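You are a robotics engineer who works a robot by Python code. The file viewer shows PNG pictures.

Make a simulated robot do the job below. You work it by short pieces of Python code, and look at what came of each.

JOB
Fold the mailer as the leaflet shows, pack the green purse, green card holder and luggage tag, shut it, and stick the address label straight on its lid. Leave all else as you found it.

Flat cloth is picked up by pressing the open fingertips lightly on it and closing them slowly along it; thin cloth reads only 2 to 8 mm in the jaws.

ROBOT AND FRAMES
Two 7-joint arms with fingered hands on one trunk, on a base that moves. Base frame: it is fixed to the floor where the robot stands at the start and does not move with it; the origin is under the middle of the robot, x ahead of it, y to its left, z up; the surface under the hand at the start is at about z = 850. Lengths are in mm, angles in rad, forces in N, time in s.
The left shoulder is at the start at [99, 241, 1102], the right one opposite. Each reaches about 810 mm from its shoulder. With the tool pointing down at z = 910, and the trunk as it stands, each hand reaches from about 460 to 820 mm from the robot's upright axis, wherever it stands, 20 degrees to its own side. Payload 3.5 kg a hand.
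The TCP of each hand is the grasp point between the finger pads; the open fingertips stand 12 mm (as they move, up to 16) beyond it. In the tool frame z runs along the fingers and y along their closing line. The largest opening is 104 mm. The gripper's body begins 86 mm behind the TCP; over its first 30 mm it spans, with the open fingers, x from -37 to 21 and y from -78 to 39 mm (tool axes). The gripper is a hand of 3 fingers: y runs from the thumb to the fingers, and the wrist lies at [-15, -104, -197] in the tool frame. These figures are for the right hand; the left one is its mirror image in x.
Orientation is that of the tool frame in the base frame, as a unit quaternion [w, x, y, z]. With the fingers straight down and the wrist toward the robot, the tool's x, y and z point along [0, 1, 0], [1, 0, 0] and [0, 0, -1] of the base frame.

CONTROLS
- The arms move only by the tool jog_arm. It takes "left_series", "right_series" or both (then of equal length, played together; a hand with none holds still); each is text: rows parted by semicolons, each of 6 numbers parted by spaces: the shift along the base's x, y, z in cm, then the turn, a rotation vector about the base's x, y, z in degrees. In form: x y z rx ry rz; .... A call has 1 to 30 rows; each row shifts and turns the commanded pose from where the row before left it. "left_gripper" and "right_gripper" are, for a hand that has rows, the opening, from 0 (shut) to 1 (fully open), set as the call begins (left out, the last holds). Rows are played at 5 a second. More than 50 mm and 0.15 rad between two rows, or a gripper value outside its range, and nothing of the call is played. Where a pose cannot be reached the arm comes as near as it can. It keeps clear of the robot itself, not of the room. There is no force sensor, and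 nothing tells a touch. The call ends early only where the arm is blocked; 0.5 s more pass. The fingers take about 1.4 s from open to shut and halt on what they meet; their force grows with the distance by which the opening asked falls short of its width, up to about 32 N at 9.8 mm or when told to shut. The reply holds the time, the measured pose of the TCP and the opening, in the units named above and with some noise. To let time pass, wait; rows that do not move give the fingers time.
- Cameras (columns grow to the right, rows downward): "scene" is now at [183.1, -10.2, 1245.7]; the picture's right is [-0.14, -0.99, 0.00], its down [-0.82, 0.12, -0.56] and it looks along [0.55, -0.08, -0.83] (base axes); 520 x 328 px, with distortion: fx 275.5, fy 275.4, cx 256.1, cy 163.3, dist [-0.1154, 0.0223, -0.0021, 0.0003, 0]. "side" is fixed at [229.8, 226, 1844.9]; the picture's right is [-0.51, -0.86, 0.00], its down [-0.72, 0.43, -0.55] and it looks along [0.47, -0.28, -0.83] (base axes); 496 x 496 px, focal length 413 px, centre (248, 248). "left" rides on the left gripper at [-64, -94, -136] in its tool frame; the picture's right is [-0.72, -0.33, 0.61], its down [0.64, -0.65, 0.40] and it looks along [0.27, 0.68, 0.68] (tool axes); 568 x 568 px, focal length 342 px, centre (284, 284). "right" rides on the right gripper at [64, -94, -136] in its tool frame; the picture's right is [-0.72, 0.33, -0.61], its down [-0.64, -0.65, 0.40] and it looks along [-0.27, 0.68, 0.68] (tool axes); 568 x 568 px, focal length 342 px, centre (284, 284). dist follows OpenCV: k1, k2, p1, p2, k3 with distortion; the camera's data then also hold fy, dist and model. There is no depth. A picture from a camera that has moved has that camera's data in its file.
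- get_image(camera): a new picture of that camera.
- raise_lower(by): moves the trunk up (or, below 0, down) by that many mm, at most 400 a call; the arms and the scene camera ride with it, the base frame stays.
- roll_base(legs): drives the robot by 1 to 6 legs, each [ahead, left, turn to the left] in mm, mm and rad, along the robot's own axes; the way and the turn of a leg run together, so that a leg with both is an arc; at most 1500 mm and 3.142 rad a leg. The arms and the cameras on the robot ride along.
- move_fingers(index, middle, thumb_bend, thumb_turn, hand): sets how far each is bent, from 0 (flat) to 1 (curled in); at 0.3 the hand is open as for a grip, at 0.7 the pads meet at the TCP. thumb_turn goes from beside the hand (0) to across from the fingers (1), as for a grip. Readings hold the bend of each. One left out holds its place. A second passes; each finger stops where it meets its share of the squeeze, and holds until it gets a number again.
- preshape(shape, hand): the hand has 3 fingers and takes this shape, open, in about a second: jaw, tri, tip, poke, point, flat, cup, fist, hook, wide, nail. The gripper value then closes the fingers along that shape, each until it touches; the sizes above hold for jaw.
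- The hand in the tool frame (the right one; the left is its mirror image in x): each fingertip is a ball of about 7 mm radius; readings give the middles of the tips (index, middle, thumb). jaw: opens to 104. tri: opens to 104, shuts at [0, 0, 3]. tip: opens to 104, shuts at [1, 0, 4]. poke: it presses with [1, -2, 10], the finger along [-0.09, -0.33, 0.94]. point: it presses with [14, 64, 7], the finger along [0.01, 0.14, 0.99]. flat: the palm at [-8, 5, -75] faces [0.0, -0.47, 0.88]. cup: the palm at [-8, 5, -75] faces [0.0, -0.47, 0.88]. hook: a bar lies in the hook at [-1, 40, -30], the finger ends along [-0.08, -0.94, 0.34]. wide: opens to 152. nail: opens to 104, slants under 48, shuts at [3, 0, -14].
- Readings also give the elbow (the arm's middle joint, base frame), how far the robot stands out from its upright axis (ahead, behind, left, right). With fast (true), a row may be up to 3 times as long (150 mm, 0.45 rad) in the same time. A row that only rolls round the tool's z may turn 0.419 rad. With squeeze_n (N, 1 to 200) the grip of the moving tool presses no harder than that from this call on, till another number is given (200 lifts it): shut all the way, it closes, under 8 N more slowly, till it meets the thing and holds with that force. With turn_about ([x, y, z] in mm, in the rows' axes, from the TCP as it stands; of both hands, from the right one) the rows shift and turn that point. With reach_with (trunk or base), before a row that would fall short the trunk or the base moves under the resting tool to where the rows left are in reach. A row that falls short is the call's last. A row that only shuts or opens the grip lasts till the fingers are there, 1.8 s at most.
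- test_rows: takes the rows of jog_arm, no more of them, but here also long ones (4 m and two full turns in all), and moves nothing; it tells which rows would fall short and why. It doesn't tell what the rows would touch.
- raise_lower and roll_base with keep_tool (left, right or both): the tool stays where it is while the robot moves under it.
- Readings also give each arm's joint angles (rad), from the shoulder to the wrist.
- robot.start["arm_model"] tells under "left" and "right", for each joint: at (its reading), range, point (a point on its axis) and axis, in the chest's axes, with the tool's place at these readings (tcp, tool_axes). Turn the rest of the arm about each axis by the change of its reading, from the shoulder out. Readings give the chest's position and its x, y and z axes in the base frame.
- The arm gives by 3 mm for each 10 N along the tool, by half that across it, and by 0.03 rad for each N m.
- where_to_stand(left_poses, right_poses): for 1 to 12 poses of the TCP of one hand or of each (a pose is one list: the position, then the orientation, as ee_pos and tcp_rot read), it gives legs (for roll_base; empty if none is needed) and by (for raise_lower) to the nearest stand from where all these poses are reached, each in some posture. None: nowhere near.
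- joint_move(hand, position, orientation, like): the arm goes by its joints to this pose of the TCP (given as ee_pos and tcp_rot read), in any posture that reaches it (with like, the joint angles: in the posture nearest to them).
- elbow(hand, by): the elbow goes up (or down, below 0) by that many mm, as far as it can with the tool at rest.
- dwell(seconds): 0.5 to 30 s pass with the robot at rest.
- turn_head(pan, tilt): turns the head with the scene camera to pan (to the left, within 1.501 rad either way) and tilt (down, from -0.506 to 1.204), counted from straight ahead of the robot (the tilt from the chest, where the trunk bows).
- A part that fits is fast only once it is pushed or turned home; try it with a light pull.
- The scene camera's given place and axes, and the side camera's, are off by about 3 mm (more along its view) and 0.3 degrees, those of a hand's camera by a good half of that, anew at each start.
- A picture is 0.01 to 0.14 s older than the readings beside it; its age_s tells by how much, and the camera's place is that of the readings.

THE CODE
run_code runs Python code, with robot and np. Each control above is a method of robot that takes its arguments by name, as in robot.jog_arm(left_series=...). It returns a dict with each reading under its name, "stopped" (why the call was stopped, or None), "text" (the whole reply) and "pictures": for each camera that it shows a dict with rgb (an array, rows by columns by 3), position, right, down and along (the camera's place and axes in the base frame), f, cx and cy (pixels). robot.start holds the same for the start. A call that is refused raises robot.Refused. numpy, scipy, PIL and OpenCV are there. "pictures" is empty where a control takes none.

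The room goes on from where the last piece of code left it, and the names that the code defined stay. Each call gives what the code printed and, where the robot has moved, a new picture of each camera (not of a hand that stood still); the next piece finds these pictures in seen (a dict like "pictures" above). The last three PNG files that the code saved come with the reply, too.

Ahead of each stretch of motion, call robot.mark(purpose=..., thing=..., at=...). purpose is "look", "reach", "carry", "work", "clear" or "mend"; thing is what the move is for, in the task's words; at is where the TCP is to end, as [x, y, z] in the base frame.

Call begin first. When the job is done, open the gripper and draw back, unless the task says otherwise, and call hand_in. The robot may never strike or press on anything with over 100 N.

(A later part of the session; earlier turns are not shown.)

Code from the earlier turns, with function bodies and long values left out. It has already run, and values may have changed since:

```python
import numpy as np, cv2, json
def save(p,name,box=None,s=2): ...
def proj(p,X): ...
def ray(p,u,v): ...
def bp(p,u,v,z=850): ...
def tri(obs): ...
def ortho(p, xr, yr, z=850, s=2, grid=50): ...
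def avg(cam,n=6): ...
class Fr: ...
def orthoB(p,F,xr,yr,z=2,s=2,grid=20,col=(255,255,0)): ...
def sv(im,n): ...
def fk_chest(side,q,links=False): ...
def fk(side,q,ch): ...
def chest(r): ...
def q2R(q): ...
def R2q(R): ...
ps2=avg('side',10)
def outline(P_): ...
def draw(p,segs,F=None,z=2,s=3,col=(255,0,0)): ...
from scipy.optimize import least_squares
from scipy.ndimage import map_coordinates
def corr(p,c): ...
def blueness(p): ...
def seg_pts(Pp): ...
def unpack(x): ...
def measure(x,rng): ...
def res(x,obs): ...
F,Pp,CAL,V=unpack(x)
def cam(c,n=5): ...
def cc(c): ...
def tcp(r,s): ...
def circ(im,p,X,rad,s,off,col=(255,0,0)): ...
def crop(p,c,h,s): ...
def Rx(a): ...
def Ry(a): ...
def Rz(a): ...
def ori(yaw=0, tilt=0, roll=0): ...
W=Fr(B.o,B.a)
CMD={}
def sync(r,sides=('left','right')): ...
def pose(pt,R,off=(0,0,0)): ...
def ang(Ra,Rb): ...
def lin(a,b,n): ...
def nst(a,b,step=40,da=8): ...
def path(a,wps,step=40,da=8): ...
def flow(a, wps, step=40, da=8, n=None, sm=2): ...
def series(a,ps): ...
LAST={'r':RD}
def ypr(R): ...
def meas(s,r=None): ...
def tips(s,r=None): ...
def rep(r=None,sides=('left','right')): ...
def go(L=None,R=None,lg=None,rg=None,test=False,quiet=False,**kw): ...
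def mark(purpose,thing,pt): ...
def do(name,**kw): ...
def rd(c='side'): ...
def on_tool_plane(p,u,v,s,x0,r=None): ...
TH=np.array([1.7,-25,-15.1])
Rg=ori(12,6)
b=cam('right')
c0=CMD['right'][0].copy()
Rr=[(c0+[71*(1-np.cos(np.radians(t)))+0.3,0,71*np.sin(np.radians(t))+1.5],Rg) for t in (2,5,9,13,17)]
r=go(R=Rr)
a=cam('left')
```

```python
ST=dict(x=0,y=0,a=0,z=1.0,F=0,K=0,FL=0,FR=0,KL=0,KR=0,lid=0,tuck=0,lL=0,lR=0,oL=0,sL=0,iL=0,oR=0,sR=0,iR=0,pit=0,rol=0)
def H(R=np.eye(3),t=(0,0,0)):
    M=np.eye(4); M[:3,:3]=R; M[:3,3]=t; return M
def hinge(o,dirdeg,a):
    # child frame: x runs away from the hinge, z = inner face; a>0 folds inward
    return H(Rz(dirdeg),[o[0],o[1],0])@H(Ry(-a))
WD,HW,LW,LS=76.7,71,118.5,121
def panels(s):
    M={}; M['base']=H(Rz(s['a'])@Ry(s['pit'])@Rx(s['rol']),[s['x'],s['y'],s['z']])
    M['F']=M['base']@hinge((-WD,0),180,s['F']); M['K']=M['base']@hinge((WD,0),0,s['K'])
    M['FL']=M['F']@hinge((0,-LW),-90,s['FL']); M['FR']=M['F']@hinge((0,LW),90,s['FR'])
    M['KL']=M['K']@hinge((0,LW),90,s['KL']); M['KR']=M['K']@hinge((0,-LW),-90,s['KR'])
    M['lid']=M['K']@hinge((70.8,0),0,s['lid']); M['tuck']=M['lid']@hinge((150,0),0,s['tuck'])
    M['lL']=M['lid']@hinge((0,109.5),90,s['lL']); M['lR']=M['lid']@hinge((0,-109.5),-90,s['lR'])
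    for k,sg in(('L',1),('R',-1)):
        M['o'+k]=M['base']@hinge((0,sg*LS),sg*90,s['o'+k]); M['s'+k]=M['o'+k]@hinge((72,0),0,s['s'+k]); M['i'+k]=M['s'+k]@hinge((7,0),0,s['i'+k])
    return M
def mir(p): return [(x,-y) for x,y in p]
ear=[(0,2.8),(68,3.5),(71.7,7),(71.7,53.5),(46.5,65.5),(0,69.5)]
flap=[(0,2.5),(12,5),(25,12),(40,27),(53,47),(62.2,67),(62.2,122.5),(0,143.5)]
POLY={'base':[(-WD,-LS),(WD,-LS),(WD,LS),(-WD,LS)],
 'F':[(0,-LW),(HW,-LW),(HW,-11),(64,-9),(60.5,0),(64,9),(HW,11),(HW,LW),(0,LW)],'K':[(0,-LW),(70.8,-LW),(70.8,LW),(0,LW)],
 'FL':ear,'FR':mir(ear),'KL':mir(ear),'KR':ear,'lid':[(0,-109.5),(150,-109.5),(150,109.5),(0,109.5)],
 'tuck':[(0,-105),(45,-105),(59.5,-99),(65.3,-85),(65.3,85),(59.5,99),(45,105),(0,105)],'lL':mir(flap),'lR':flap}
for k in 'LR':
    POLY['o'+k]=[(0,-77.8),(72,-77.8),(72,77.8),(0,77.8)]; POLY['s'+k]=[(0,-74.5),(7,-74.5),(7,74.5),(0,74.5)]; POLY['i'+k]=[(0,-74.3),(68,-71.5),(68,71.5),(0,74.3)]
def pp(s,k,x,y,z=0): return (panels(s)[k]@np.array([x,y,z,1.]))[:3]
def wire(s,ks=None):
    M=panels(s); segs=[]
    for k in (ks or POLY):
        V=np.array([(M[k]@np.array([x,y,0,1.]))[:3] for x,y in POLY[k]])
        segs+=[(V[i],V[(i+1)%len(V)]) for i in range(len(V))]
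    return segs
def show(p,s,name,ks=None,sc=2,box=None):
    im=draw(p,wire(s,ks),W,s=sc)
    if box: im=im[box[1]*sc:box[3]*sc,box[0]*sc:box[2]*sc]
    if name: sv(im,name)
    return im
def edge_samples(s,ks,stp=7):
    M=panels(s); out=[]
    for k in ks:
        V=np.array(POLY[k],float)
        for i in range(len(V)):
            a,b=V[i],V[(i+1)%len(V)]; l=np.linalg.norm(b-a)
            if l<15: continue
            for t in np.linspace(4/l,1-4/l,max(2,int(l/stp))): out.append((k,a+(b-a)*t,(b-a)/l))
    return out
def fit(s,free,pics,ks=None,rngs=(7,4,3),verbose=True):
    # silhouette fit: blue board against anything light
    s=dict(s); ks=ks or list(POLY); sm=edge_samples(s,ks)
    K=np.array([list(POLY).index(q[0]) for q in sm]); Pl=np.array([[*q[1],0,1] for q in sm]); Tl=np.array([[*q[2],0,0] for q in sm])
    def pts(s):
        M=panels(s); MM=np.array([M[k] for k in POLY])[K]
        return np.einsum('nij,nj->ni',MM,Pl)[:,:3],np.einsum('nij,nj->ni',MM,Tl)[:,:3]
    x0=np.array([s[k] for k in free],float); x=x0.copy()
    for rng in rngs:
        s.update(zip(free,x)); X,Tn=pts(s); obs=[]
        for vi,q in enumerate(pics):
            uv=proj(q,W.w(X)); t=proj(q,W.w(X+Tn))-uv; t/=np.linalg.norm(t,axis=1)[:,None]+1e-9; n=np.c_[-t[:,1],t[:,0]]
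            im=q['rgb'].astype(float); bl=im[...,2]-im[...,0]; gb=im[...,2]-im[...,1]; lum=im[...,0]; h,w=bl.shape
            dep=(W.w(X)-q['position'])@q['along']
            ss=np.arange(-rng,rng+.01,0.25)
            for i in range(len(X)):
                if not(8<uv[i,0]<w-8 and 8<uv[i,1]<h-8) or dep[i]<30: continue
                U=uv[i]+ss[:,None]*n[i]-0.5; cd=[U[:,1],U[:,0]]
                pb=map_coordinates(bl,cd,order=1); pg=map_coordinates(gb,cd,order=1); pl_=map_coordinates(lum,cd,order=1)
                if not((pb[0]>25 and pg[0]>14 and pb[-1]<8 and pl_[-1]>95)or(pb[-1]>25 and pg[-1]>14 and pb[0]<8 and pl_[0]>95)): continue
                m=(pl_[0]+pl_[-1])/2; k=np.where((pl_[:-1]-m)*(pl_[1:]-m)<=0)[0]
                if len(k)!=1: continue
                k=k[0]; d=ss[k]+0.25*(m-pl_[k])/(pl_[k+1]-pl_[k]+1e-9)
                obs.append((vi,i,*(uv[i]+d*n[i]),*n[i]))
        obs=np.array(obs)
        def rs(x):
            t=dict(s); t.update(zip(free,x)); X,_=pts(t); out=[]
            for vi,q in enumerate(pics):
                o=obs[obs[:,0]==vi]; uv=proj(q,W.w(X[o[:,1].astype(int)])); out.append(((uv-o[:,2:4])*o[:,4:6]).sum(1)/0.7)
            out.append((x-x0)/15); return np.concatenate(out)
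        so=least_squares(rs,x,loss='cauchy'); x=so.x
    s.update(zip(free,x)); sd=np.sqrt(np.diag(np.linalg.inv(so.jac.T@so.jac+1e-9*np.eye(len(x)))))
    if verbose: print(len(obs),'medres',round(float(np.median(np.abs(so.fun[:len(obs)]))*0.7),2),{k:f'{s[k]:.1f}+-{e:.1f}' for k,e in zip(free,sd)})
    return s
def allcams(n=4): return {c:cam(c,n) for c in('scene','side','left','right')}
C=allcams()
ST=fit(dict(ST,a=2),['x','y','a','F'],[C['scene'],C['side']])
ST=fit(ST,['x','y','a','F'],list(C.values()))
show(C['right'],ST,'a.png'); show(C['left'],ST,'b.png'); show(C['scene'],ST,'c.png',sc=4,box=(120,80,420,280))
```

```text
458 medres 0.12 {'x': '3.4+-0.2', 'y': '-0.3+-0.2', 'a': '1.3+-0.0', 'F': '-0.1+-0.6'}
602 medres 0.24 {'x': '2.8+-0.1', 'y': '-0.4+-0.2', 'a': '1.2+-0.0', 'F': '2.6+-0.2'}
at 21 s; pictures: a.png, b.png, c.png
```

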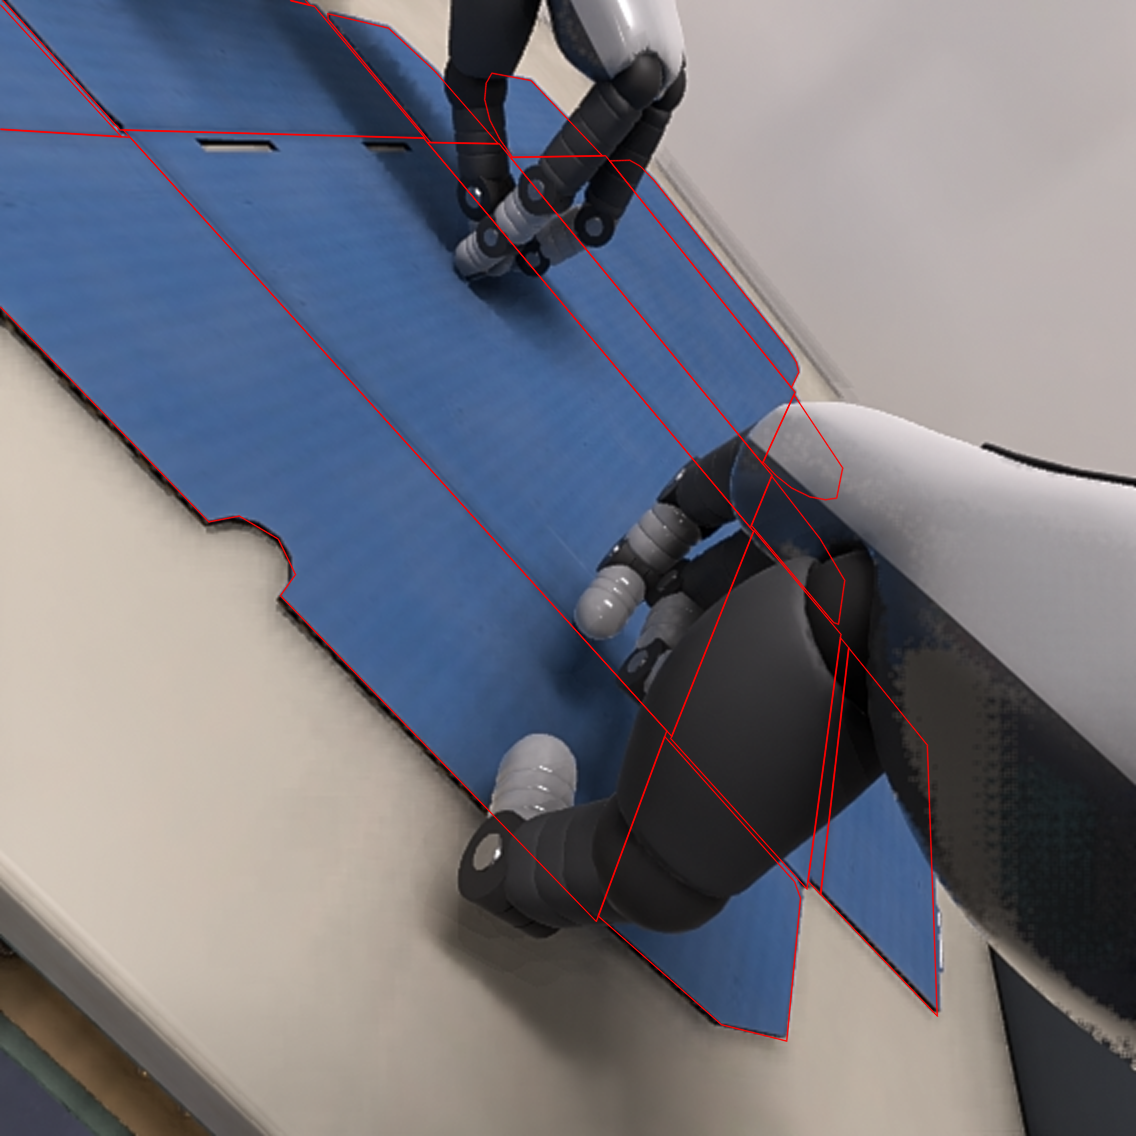

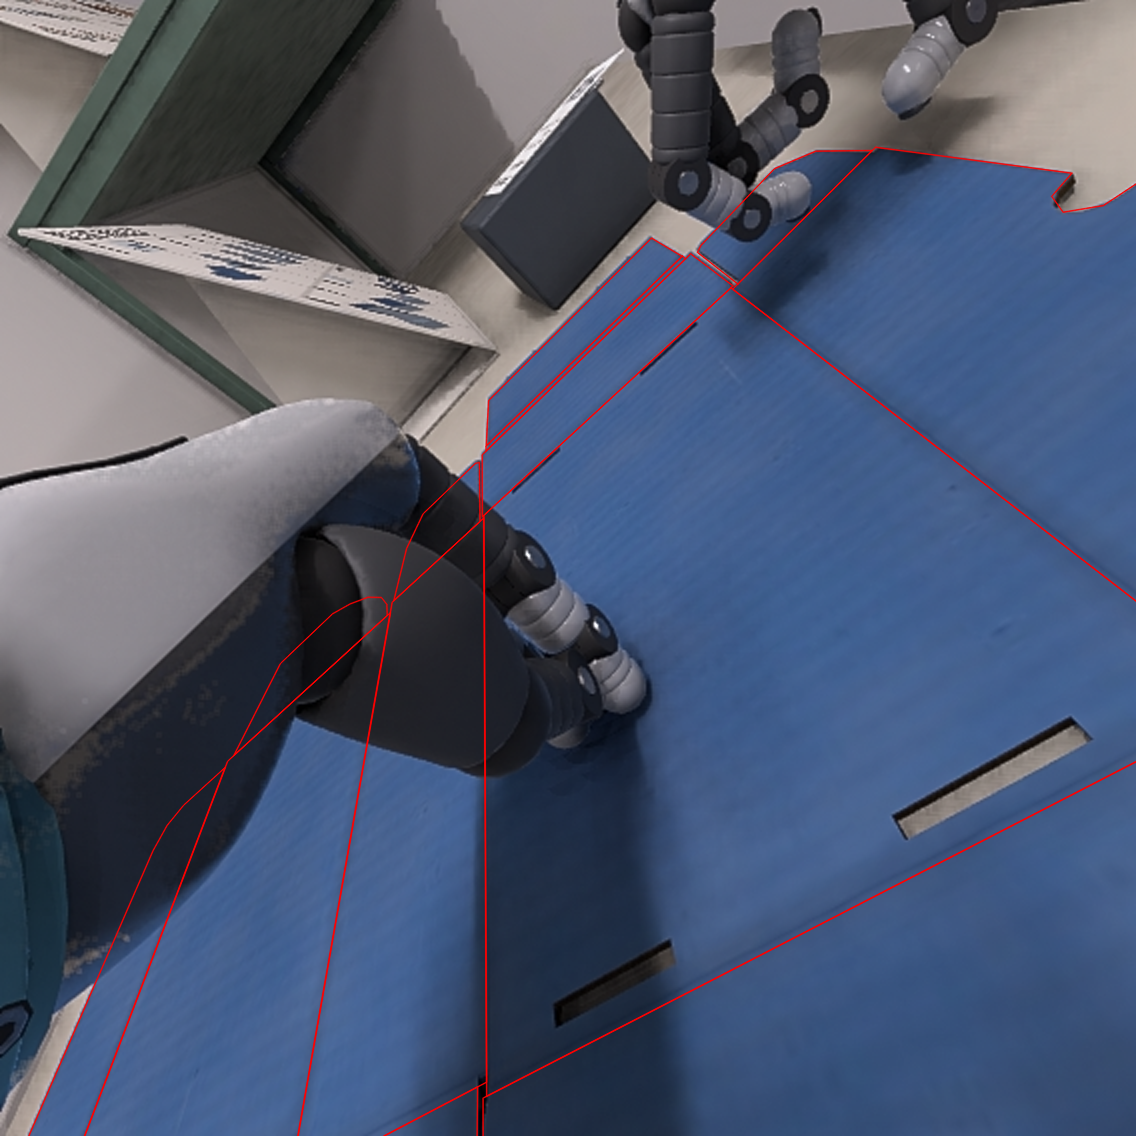

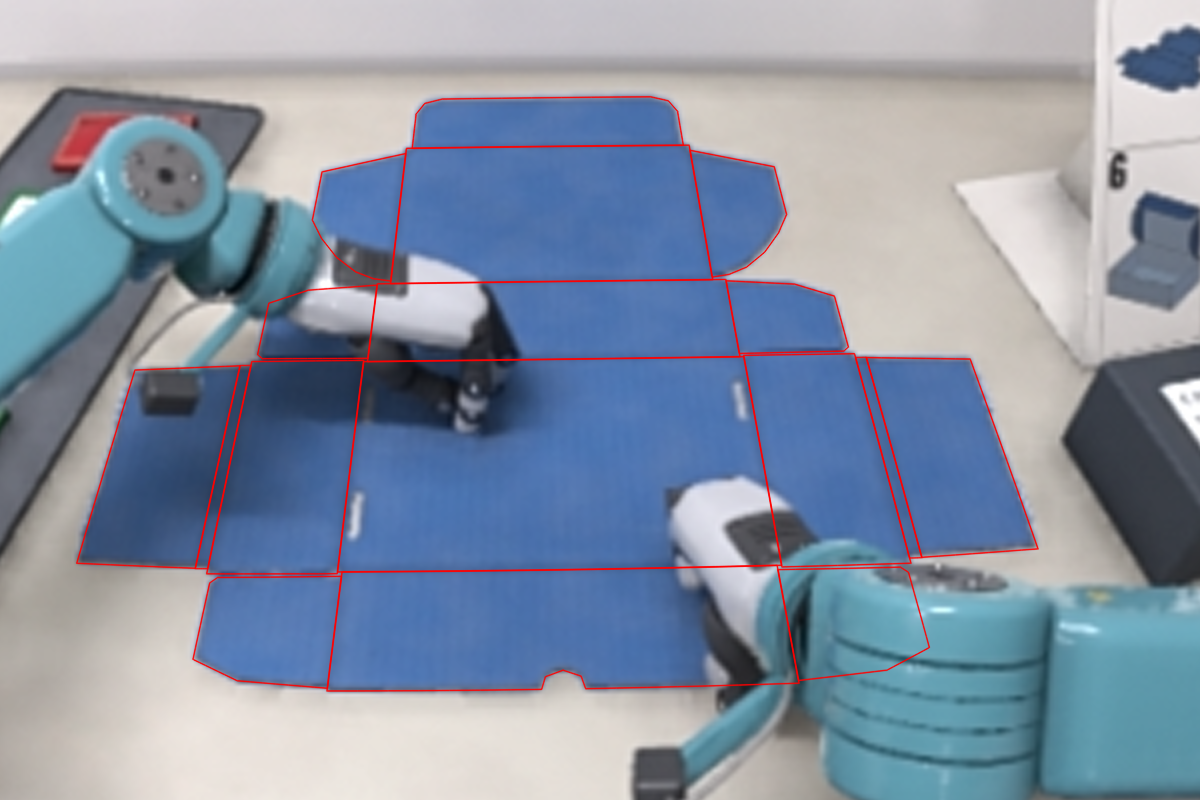

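```python
ST.update(x=3.1,y=-0.3,a=1.25,F=1.5)
def bx(p,s=None):
    s=s or ST; return Rz(s['a'])@np.asarray(p,float)+[s['x'],s['y'],0]
Rg=ori(8,4)
mark('mend','mailer front wall',pose(bx([-152,-30,8]),Rg,TH)[0])
Rr=flow(CMD['right'],[pose(bx([-160,-55,24]),Rg,TH),pose(bx([-161,-30,14]),Rg,TH)],step=14,sm=1)
Rr+=[pose(bx([-160,-30,9.5]),Rg,TH),pose(bx([-159,-30,7.4]),Rg,TH),pose(bx([-157,-30,7.4]),Rg,TH),pose(bx([-155,-30,7.4]),Rg,TH),pose(bx([-153.2,-30,7.4]),Rg,TH),pose(bx([-151.7,-30,7.4]),Rg,TH)]
Lr=[(CMD['left'][0]+[0,0,-1],CMD['left'][1]),(CMD['left'][0]+[0,0,-2],CMD['left'][1])]
r=go(L=Lr,R=Rr)
print(r['right_fingertips'])
C=allcams(); ST=fit(ST,['x','y','a'],[C['scene'],C['side']])
save(C['left'],'a.png',(428,0,568,170),7)
```

```text
left T [25.1 52.4 13.7] ypr [-84.9  15.5   0.3] err [ 0.3 -0.4  9.1] aerr [-0.5 -0.4  0.1] gap 0.0 bend [0.72, 0.72, 0.75, 1.0]
   tips [[18.9, 53.9, 10.9], [38.6, 52.3, 12.2], [27.0, 50.0, 14.8]] q [1.031, 0.335, -0.918, 1.044, 1.677, -1.096, -1.196]
right T [-123.5  -30.4   -4.9] ypr [8.3 4.1 0.1] err [-1.5  1.3  1. ] aerr [ 0.1 -0.1  0.3] gap 34.4 bend [0.69, 0.93, 0.49, 1.0]
   tips [[-100.8, -25.2, 10.8], [-129.0, -40.7, 41.7], [-149.0, -31.9, 8.7]] q [0.976, 0.449, -1.515, 2.096, 0.173, -1.559, 1.428]
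[[1.9, 24.3, -14.0], [-9.3, -3.6, -47.0], [2.2, -24.4, -15.4]]
441 medres 0.12 {'x': '3.2+-0.1', 'y': '-0.3+-0.2', 'a': '1.3+-0.0'}
at 23 s; pictures: scene, right, side, a.png
```

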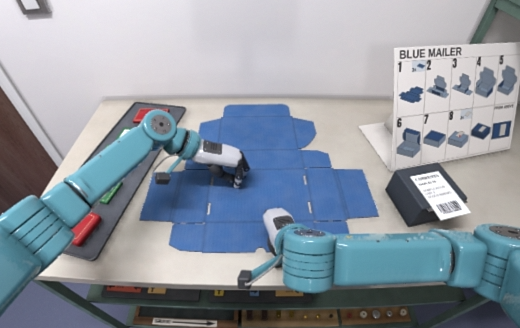

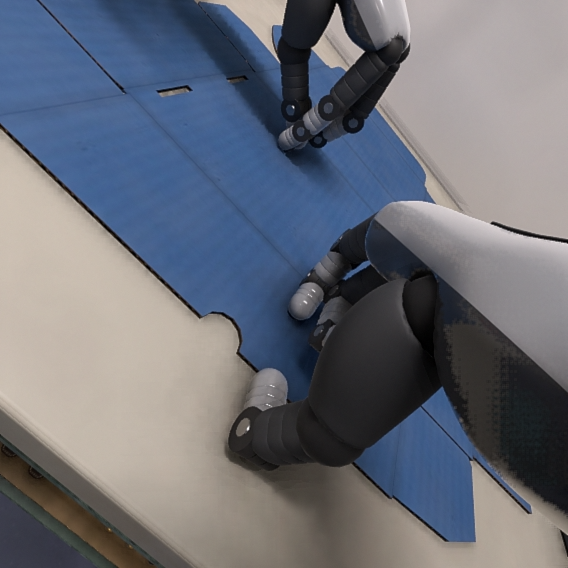

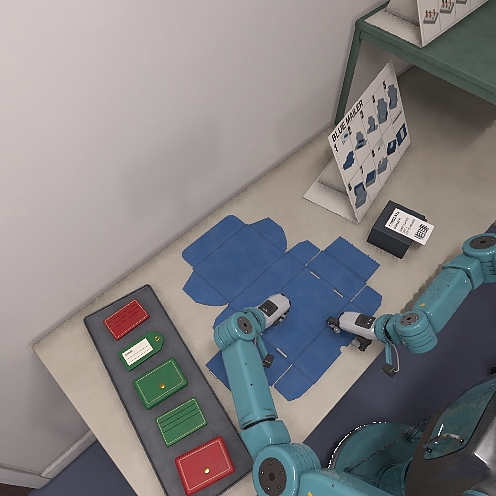

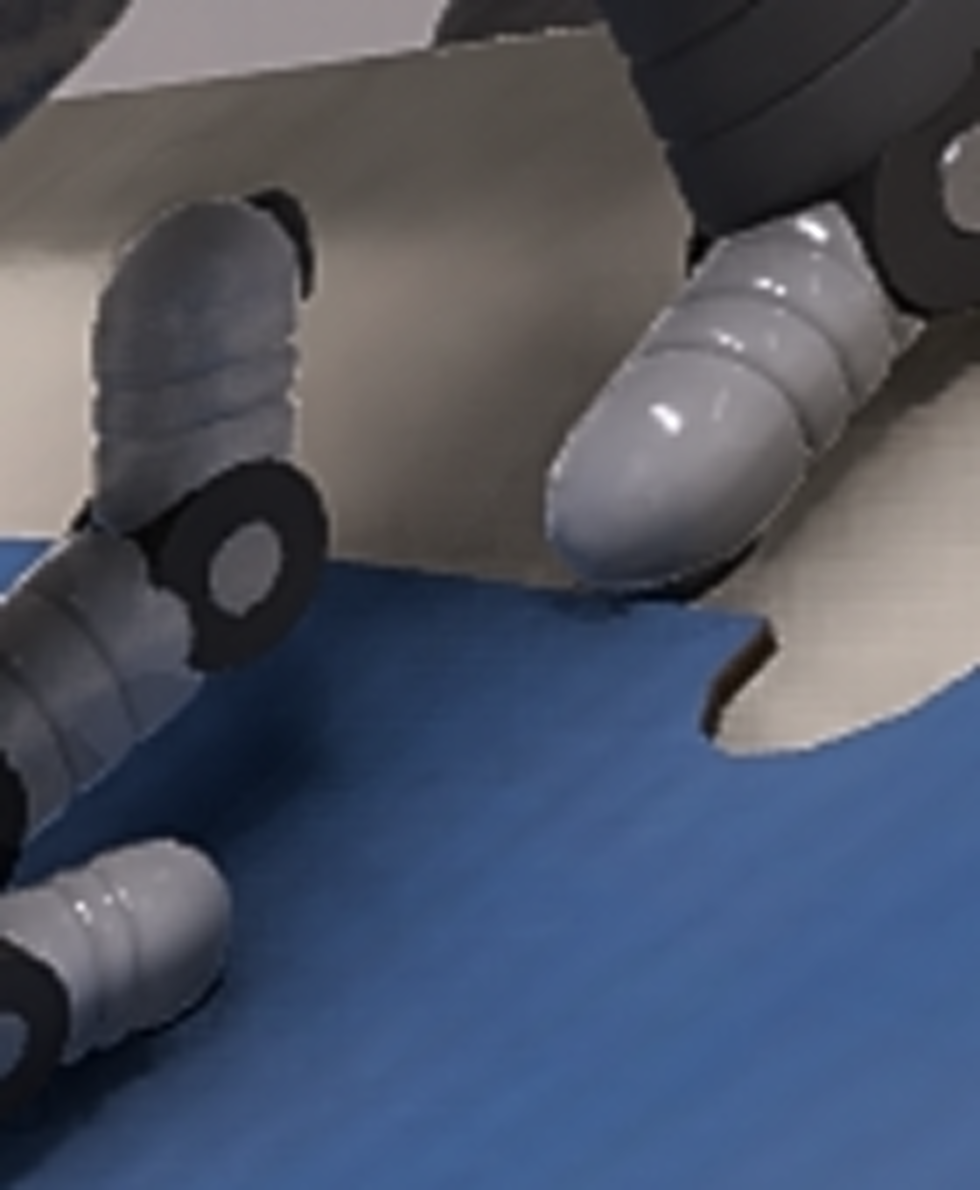

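```python
c0=CMD['right'][0].copy()
def arcF(t,extra=0): 
    a=np.radians(t); return c0+Rz(ST['a'])@np.array([71*(1-np.cos(a))+extra*np.cos(a),0,71*np.sin(a)+1.0-extra*np.sin(a)])
mark('work','mailer front wall',arcF(24,1.5))
r=go(R=[(arcF(t,e),Rg) for t,e in((1,0.5),(3,1),(6,1.2),(10,1.4),(14,1.5),(19,1.5),(24,1.5))])
print(r['right_fingertips'])
C=allcams(); 
save(C['left'],'a.png',(400,0,568,170),6)
```

```text
right T [-114.9  -30.6   23.1] ypr [7.8 4.2 0.2] err [-0.5  0.9 -0.2] aerr [ 0.2 -0.1 -0.2] gap 34.5 bend [0.67, 0.93, 0.48, 1.0]
   tips [[-90.9, -26.2, 37.9], [-120.6, -41.0, 69.7], [-140.4, -31.9, 36.7]] q [1.018, 0.447, -1.457, 2.128, 0.241, -1.609, 1.396]
[[1.2, 25.4, -13.0], [-9.3, -3.6, -47.0], [2.2, -24.4, -15.4]]
at 25 s; pictures: scene, right, side, a.png
```

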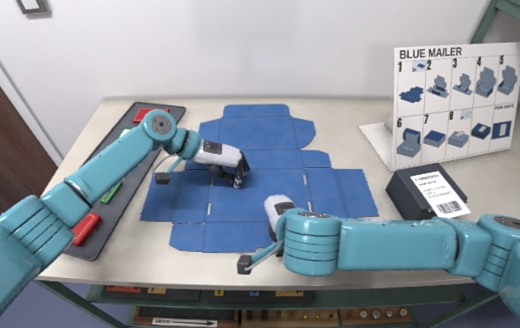

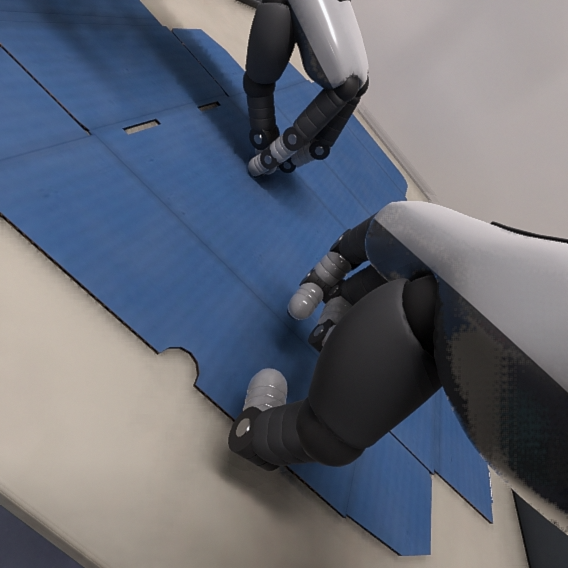

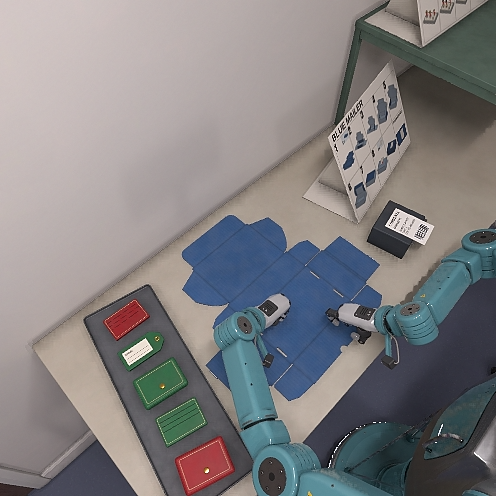

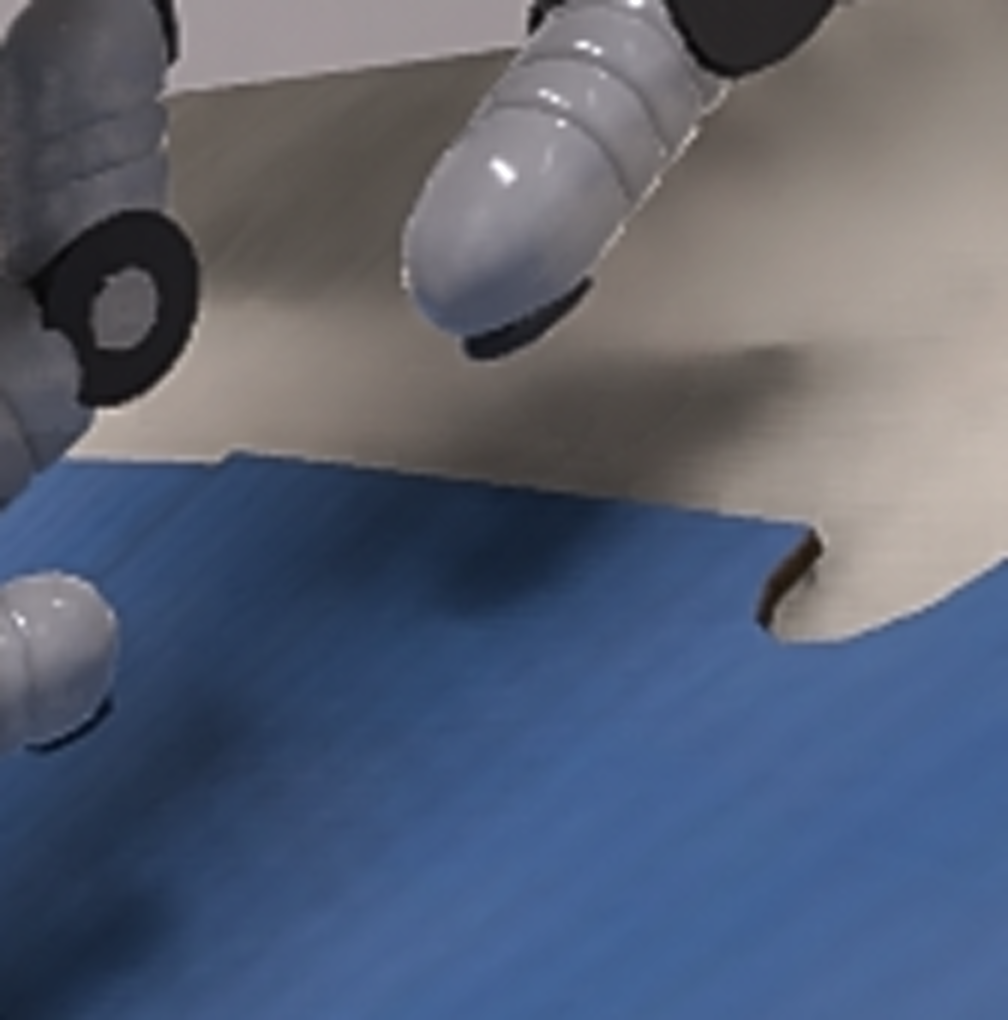

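```python
ST=fit(ST,['x','y','a'],[C['scene'],C['side']])
ims=[orthoB(C[c],W,(-250,-130),(-150,250),0.5,3.5,10) for c in('scene','right')]+[orthoB(corr(ps2,CAL['side']),W,(-250,-130),(-150,250),0.5,3.5,10)]
sv(np.vstack(ims),'a.png')
```

```text
433 medres 0.12 {'x': '3.6+-0.2', 'y': '-0.5+-0.2', 'a': '1.5+-0.0'}
at 25 s; pictures: a.png
```

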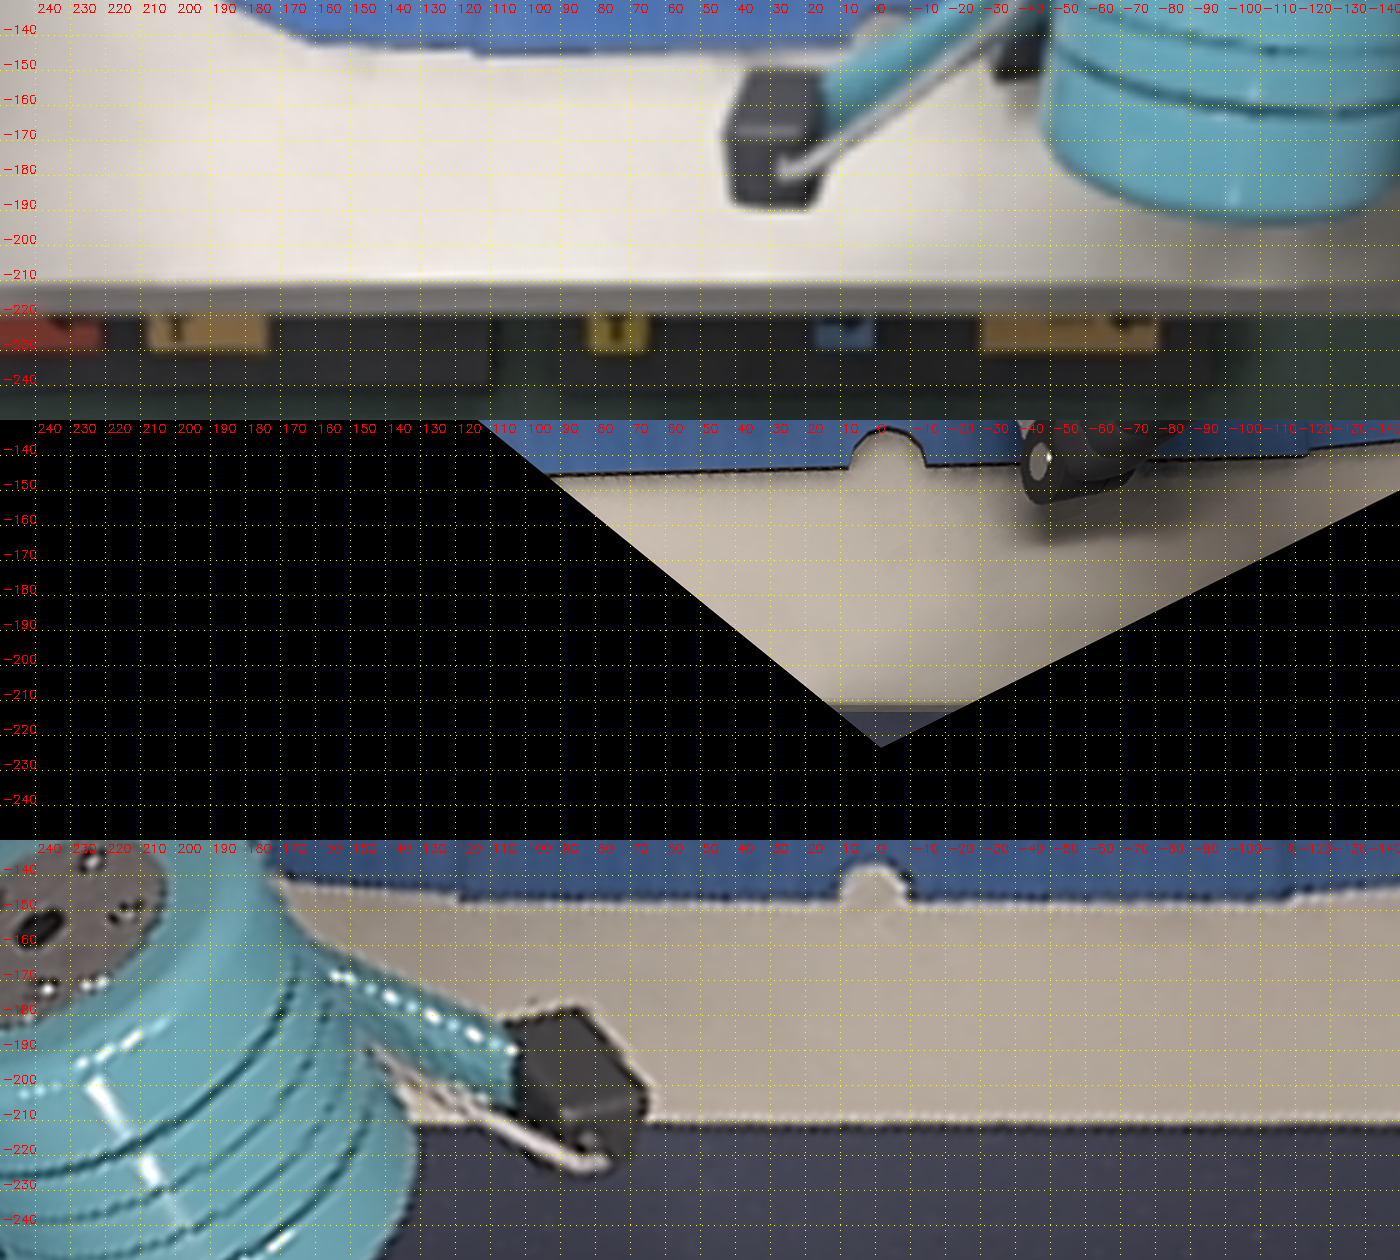

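```python
b=C['right']
T,R=tcp(LAST['r'],'left')
# rectified profile of the left hand in its tool plane
def profile(p,s,x0,yr=(-140,130),zr=(-230,30),sc=4,r=None):
    T,R=tcp(r or LAST['r'],s)
    ys=np.arange(yr[0],yr[1],1/sc); zs=np.arange(zr[0],zr[1],1/sc); Z,Y=np.meshgrid(zs,ys,indexing='ij')
    uv=proj(p,T+np.stack([np.full_like(Y,x0),Y,Z],-1)@R.T).astype(np.float32)
    im=cv2.remap(p['rgb'],uv[...,0]-0.5,uv[...,1]-0.5,cv2.INTER_CUBIC).copy()
    for z in range(-300,100,20):
        r_=int((z-zr[0])*sc)
        if 0<=r_<im.shape[0]: im[r_,::6]=(255,255,0); cv2.putText(im,str(z),(2,r_-2),0,0.4,(255,0,0),1)
    for y in range(-300,300,20):
        c=int((y-yr[0])*sc)
        if 0<=c<im.shape[1]: im[::6,c]=(255,255,0); cv2.putText(im,str(y),(c+2,12),0,0.4,(255,0,0),1)
    return im
sv(profile(b,'left',-12,(-100,80),(-150,20),6),'a.png')
sv(profile(C['scene'],'left',0,(-200,80),(-280,20),3.5),'b.png')
```

```text
at 25 s; pictures: a.png, b.png
```

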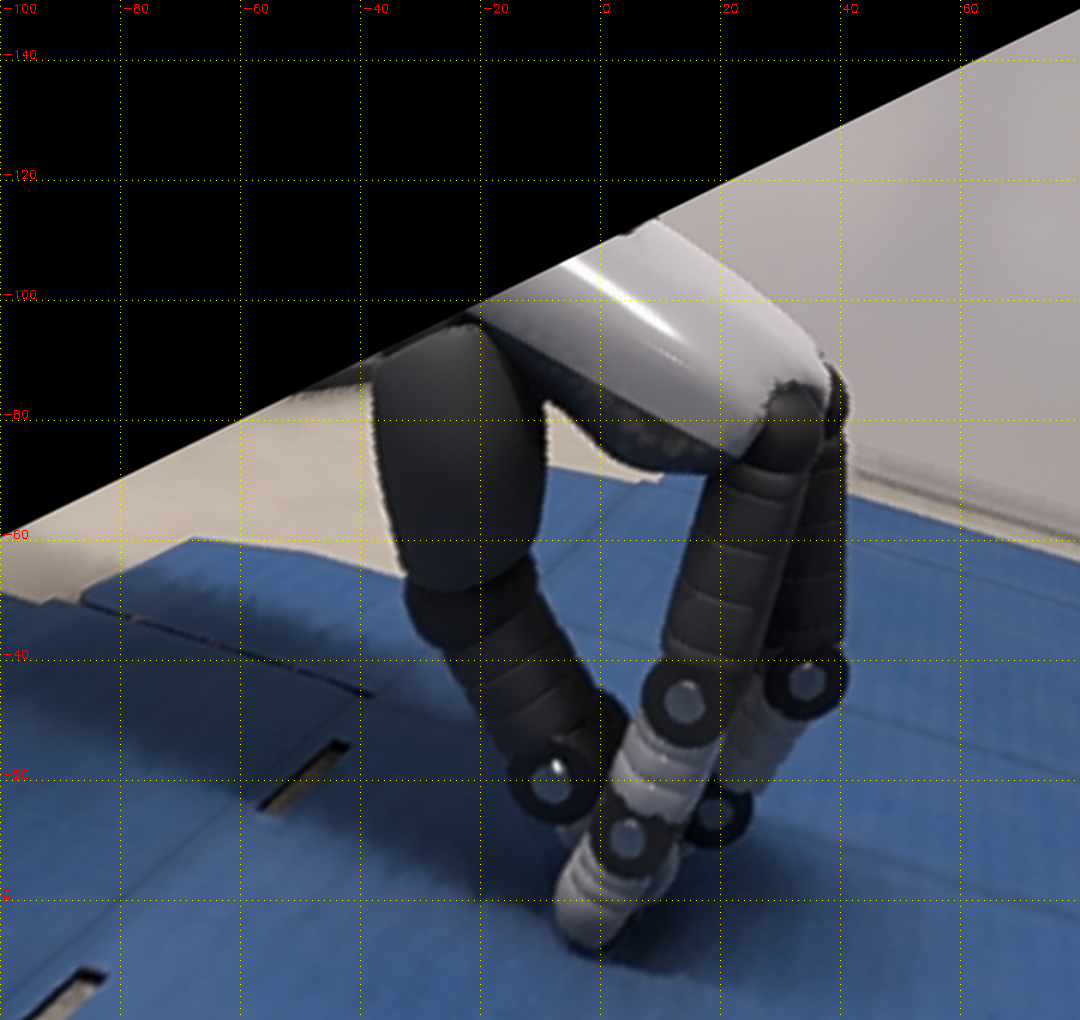

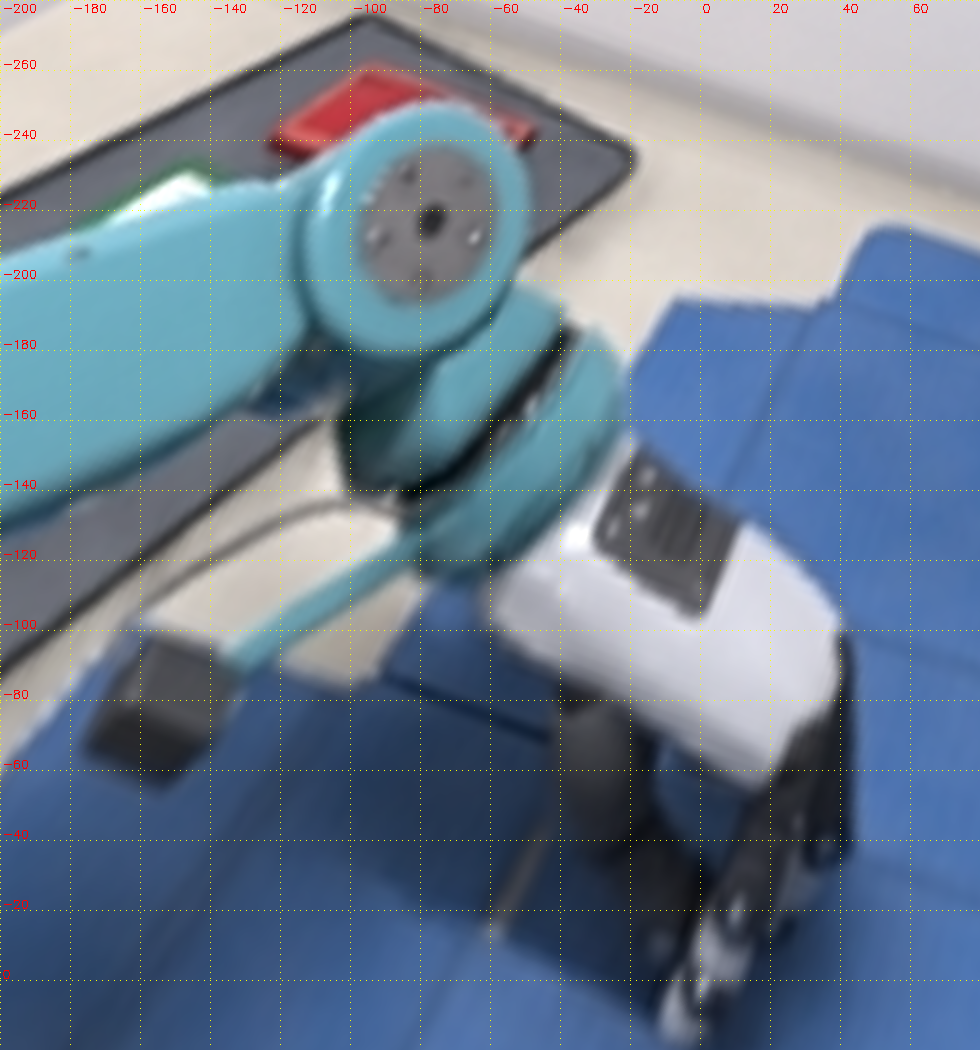

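```python
mark('mend','mailer',[-30,-20,45])
Rhold=Rz(1.5)@ori(8,1)
# left: flat hand pointing right, palm down, 24 deg slope -> tool tilt 41-24
Rflat=ori(-85,17)
Lr=flow(CMD['left'],[(CMD['left'][0]+[0,15,45],ori(-85,16)),(np.array([10,300,85.]),Rflat)],step=40)
Rr=flow(CMD['right'],[(np.array([-75,-28,48.]),Rhold),(np.array([35,-20,48.]),Rhold)],n=len(Lr))
r=go(L=Lr,R=Rr)
r=do('roll_base',legs=[[-65,0,0]])
r=do('preshape',shape='jaw',hand='right'); r=do('preshape',shape='flat',hand='left')
print(r['text']); rep()
```

```text
left T [  8.9 301.2  85.5] ypr [-85.   16.9   0. ] err [-1.1  1.2  0.5] aerr [ 0.1 -0.  -0. ] gap 0.0 bend [0.72, 0.72, 0.75, 1.0]
   tips [[2.6, 302.7, 82.7], [22.3, 301.1, 83.9], [10.8, 298.8, 86.7]] q [1.068, 0.766, -0.731, 0.981, 1.943, -1.515, -1.475]
right T [ 33.7 -20.   48.8] ypr [9.3 0.9 0.2] err [-1.3  0.   0.8] aerr [ 0.1  0.2 -0.2] gap 34.5 bend [0.67, 0.93, 0.48, 1.0]
   tips [[58.4, -14.8, 62.2], [31.0, -30.0, 95.7], [9.1, -21.9, 63.8]] q [1.216, 0.3, -1.323, 1.543, 0.548, -1.302, 1.066]
clock: 29.8
left_ee_pos: [424.4, 155.4, 935.0]
left_tcp_rot: [0.145, 0.976, 0.162, 0.024]
left_finger_gap: 96.0
left_shape: flat
left_bend: [0.05, 0.05, 0.33, 0.19]
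left_fingertips: [[-13.2, 91.0, -18.4], [10.9, 98.8, -12.2], [-42.8, 54.5, -45.0]]
left_joint angles: [1.068, 0.764, -0.733, 0.983, 1.941, -1.513, -1.473]
left_elbow: [122.2, 222.6, 1099.0]
right_ee_pos: [526.8, -150.3, 897.4]
right_tcp_rot: [0.003, 0.551, 0.834, 0.008]
right_finger_gap: 98.8
right_shape: jaw
right_bend: [0.3, 0.3, 0.34, 0.97]
right_fingertips: [[5.8, 59.2, 2.7], [-10.5, 58.7, 3.6], [-0.4, -59.9, 1.7]]
right_joint angles: [1.216, 0.3, -1.323, 1.545, 0.546, -1.302, 1.068]
right_elbow: [361.9, -480.5, 1083.3]
trunk travel left (down, up): [-310.0, 444.0]
robot x, y, heading: [-29.2, -262.4, 0.24]
stands out: [643.0, 240.0, 519.0, 370.0]
chest position: [11.0, -253.0, 1216.7]
chest axes: [[0.964, 0.2375, -0.1192], [-0.2392, 0.971, 0.0], [0.1158, 0.0285, 0.9929]]
head pan, tilt: [0.0, 0.822]
left T [-56.  301.9  85. ] ypr [-84.9  16.9  -0. ] err [-66.    1.9   0. ] aerr [0.1 0.  0.1] gap 96.0 bend [0.05, 0.05, 0.33, 0.19]
   tips [[-62.0, 219.3, 129.1], [-37.1, 212.3, 125.4], [-95.2, 259.2, 143.9]] q [1.068, 0.764, -0.733, 0.983, 1.941, -1.513, -1.473]
right T [-29.4 -19.4  47.4] ypr [9.3 1.  0.2] err [-64.4   0.6  -0.6] aerr [ 0.2  0.1 -0.2] gap 98.8 bend [0.3, 0.3, 0.34, 0.97]
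   tips [[28.2, -4.0, 45.7], [30.3, -20.2, 44.7], [-88.4, -29.5, 44.7]] q [1.216, 0.3, -1.323, 1.545, 0.546, -1.302, 1.068]
at 30 s; pictures: scene, right, left, side
```

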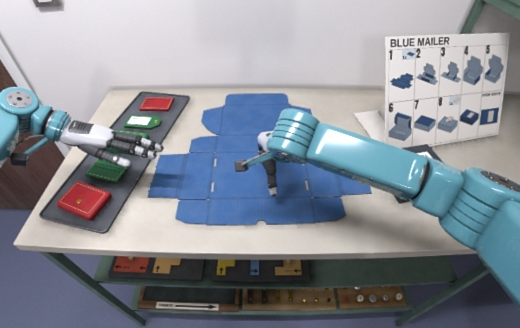

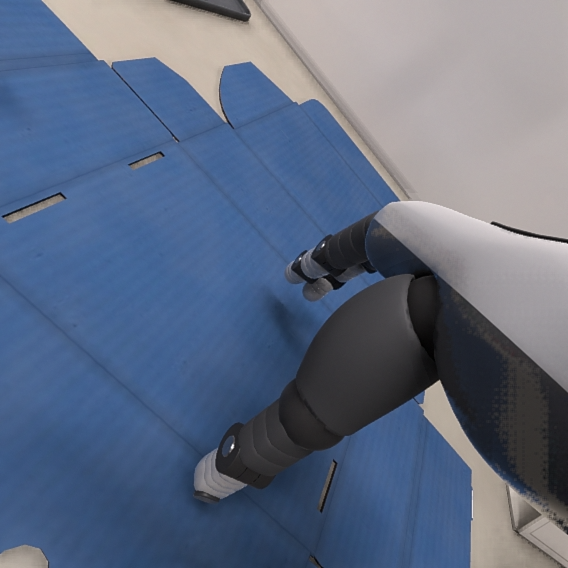

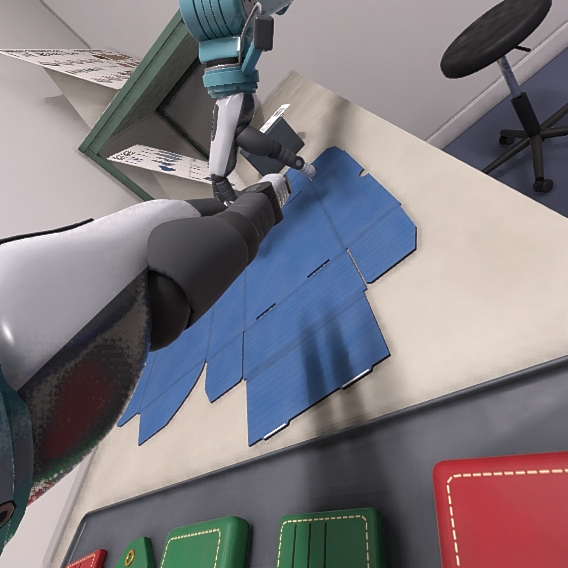

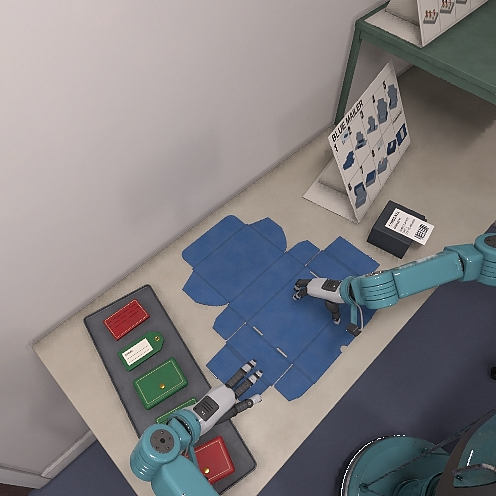

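```python
for s in CMD: CMD[s]=(CMD[s][0]+[-64.0,0.6,0],CMD[s][1])
mark('reach','mailer',bx([-33,-20,10]))
r=do('move_fingers',hand='left',thumb_bend=0.85)
print(r['left_fingertips'],r['left_bend'])
tgt=bx([-33,-20,0])
Rr=[(tgt+[0,0,z],Rhold) for z in (44,40,36,32,28,25,22,20)]
r=go(R=Rr,rg=0.5)
print(r['right_fingertips'])
```

```text
[[-12.7, 95.7, -25.0], [11.4, 106.8, -18.6], [-64.3, 37.3, -51.9]] [0.0, 0.0, 0.89, 0.04]
right T [-30.5 -20.5  18.9] ypr [9.3 1.  0.2] err [-1.6  0.8 -1.1] aerr [ 0.2  0.1 -0.2] gap 51.8 bend [0.5, 0.5, 0.5, 1.0]
   tips [[1.3, -8.8, 15.5], [3.9, -26.1, 15.4], [-64.3, -26.0, 15.9]] q [1.171, 0.295, -1.339, 1.503, 0.503, -1.244, 1.072]
[[6.4, 33.2, 4.0], [-11.1, 32.9, 4.0], [0.1, -34.3, 2.4]]
at 33 s; pictures: scene, right, left, side
```

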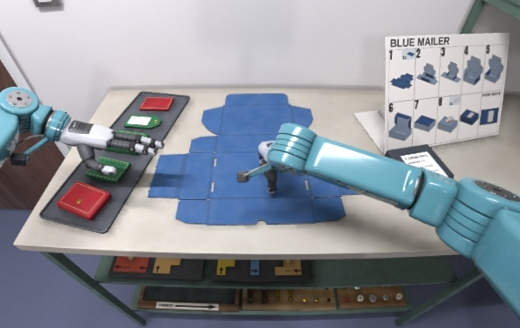

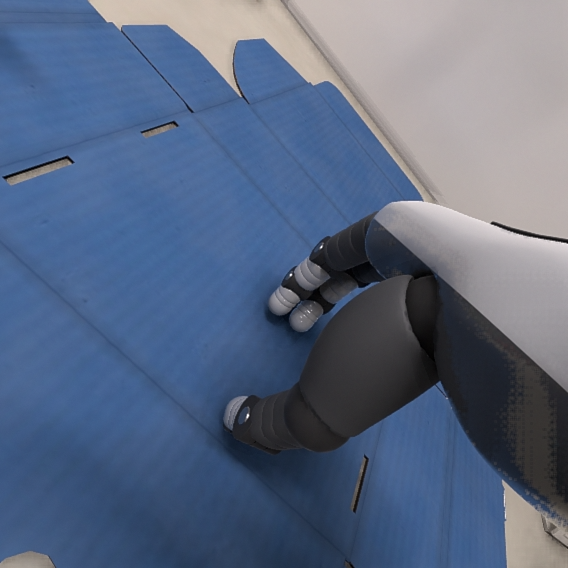

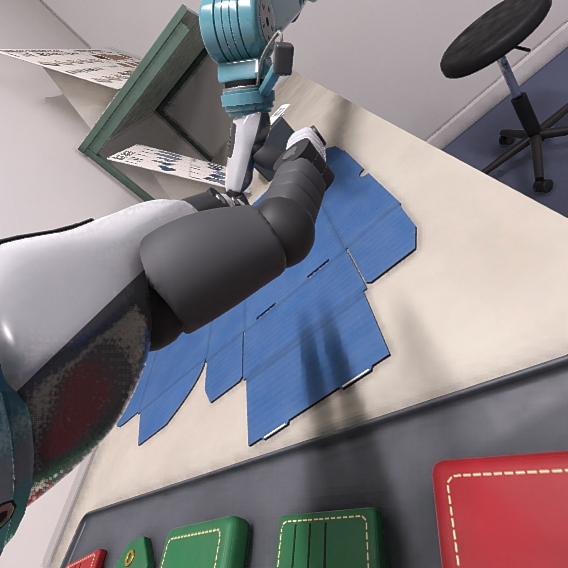

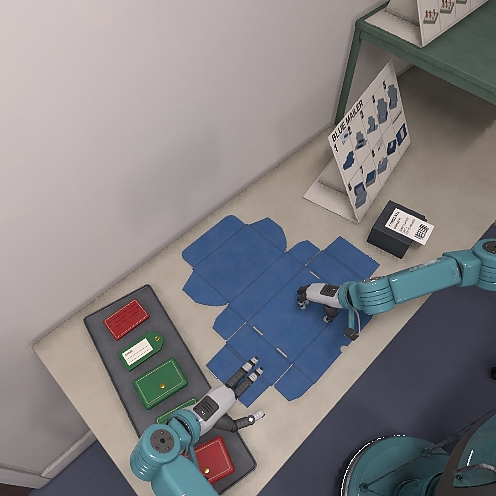

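```python
mark('work','mailer',[-200,-20,11])
p0=bx([-33,-20,0])
Rr=[(p0+[0,0,z],Rhold) for z in (16.5,13.5,11.5,10.5)]
r=go(R=Rr)
def rigid(P0,c0,c1,Rm): return (np.asarray(c1)+Rm@(P0[0]-np.asarray(c0)),Rm@P0[1])
def ease(n): t=np.arange(1,n+1)/n; return 0.5-0.5*np.cos(np.pi*t)
h0=CMD['right']; c0=np.array([ST['x'],ST['y'],0]); c1=np.array([-167.5,0,0])
Rr=[rigid(h0,c0,c0+(c1-c0)*t,Rz(-ST['a']*t)) for t in ease(12)]
go(R=[Rr[5],Rr[-1]],test=True)
if meas('right')[0][2]-CMD['right'][0][2]>0.8:
    r=go(R=Rr)
    C=allcams(); ST=fit(dict(ST,x=-166,y=0,a=0,F=0),['x','y','a'],[C['scene'],C['side']],ks=['K','KL','KR','lid','tuck','lL','lR','oL','iL','oR','iR'],rngs=(8,5,3))
    show(C['scene'],ST,'a.png',sc=3)
```

```text
right T [-30.  -21.7  14.2] ypr [9.2 0.7 0.2] err [-1.2 -0.3  3.7] aerr [ 0.1  0.3 -0.3] gap 51.6 bend [0.5, 0.5, 0.5, 1.0]
   tips [[1.8, -10.0, 10.6], [4.3, -27.3, 10.6], [-62.5, -27.3, 10.9]] q [1.162, 0.291, -1.339, 1.489, 0.499, -1.232, 1.068]
every row is in reach
right fingertips at the last pose, as now bent (base frame): [[388.0, -175.0, 857.0], [394.0, -190.0, 857.0], [329.0, -204.0, 857.0]]
right T [-200.8  -21.    14. ] ypr [7.6 1.1 0.2] err [-0.3 -1.   3.5] aerr [ 0.2 -0.1 -0.4] gap 53.7 bend [0.5, 0.5, 0.49, 1.0]
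   tips [[-168.6, -10.3, 10.7], [-164.9, -27.3, 11.1], [-235.4, -25.4, 9.3]] q [0.974, 0.401, -1.45, 2.128, 0.25, -1.662, 1.4]
91 medres 0.32 {'x': '-144.5+-1.2', 'y': '-1.7+-0.3', 'a': '1.0+-0.2'}
at 37 s; pictures: scene, right, side, a.png
```

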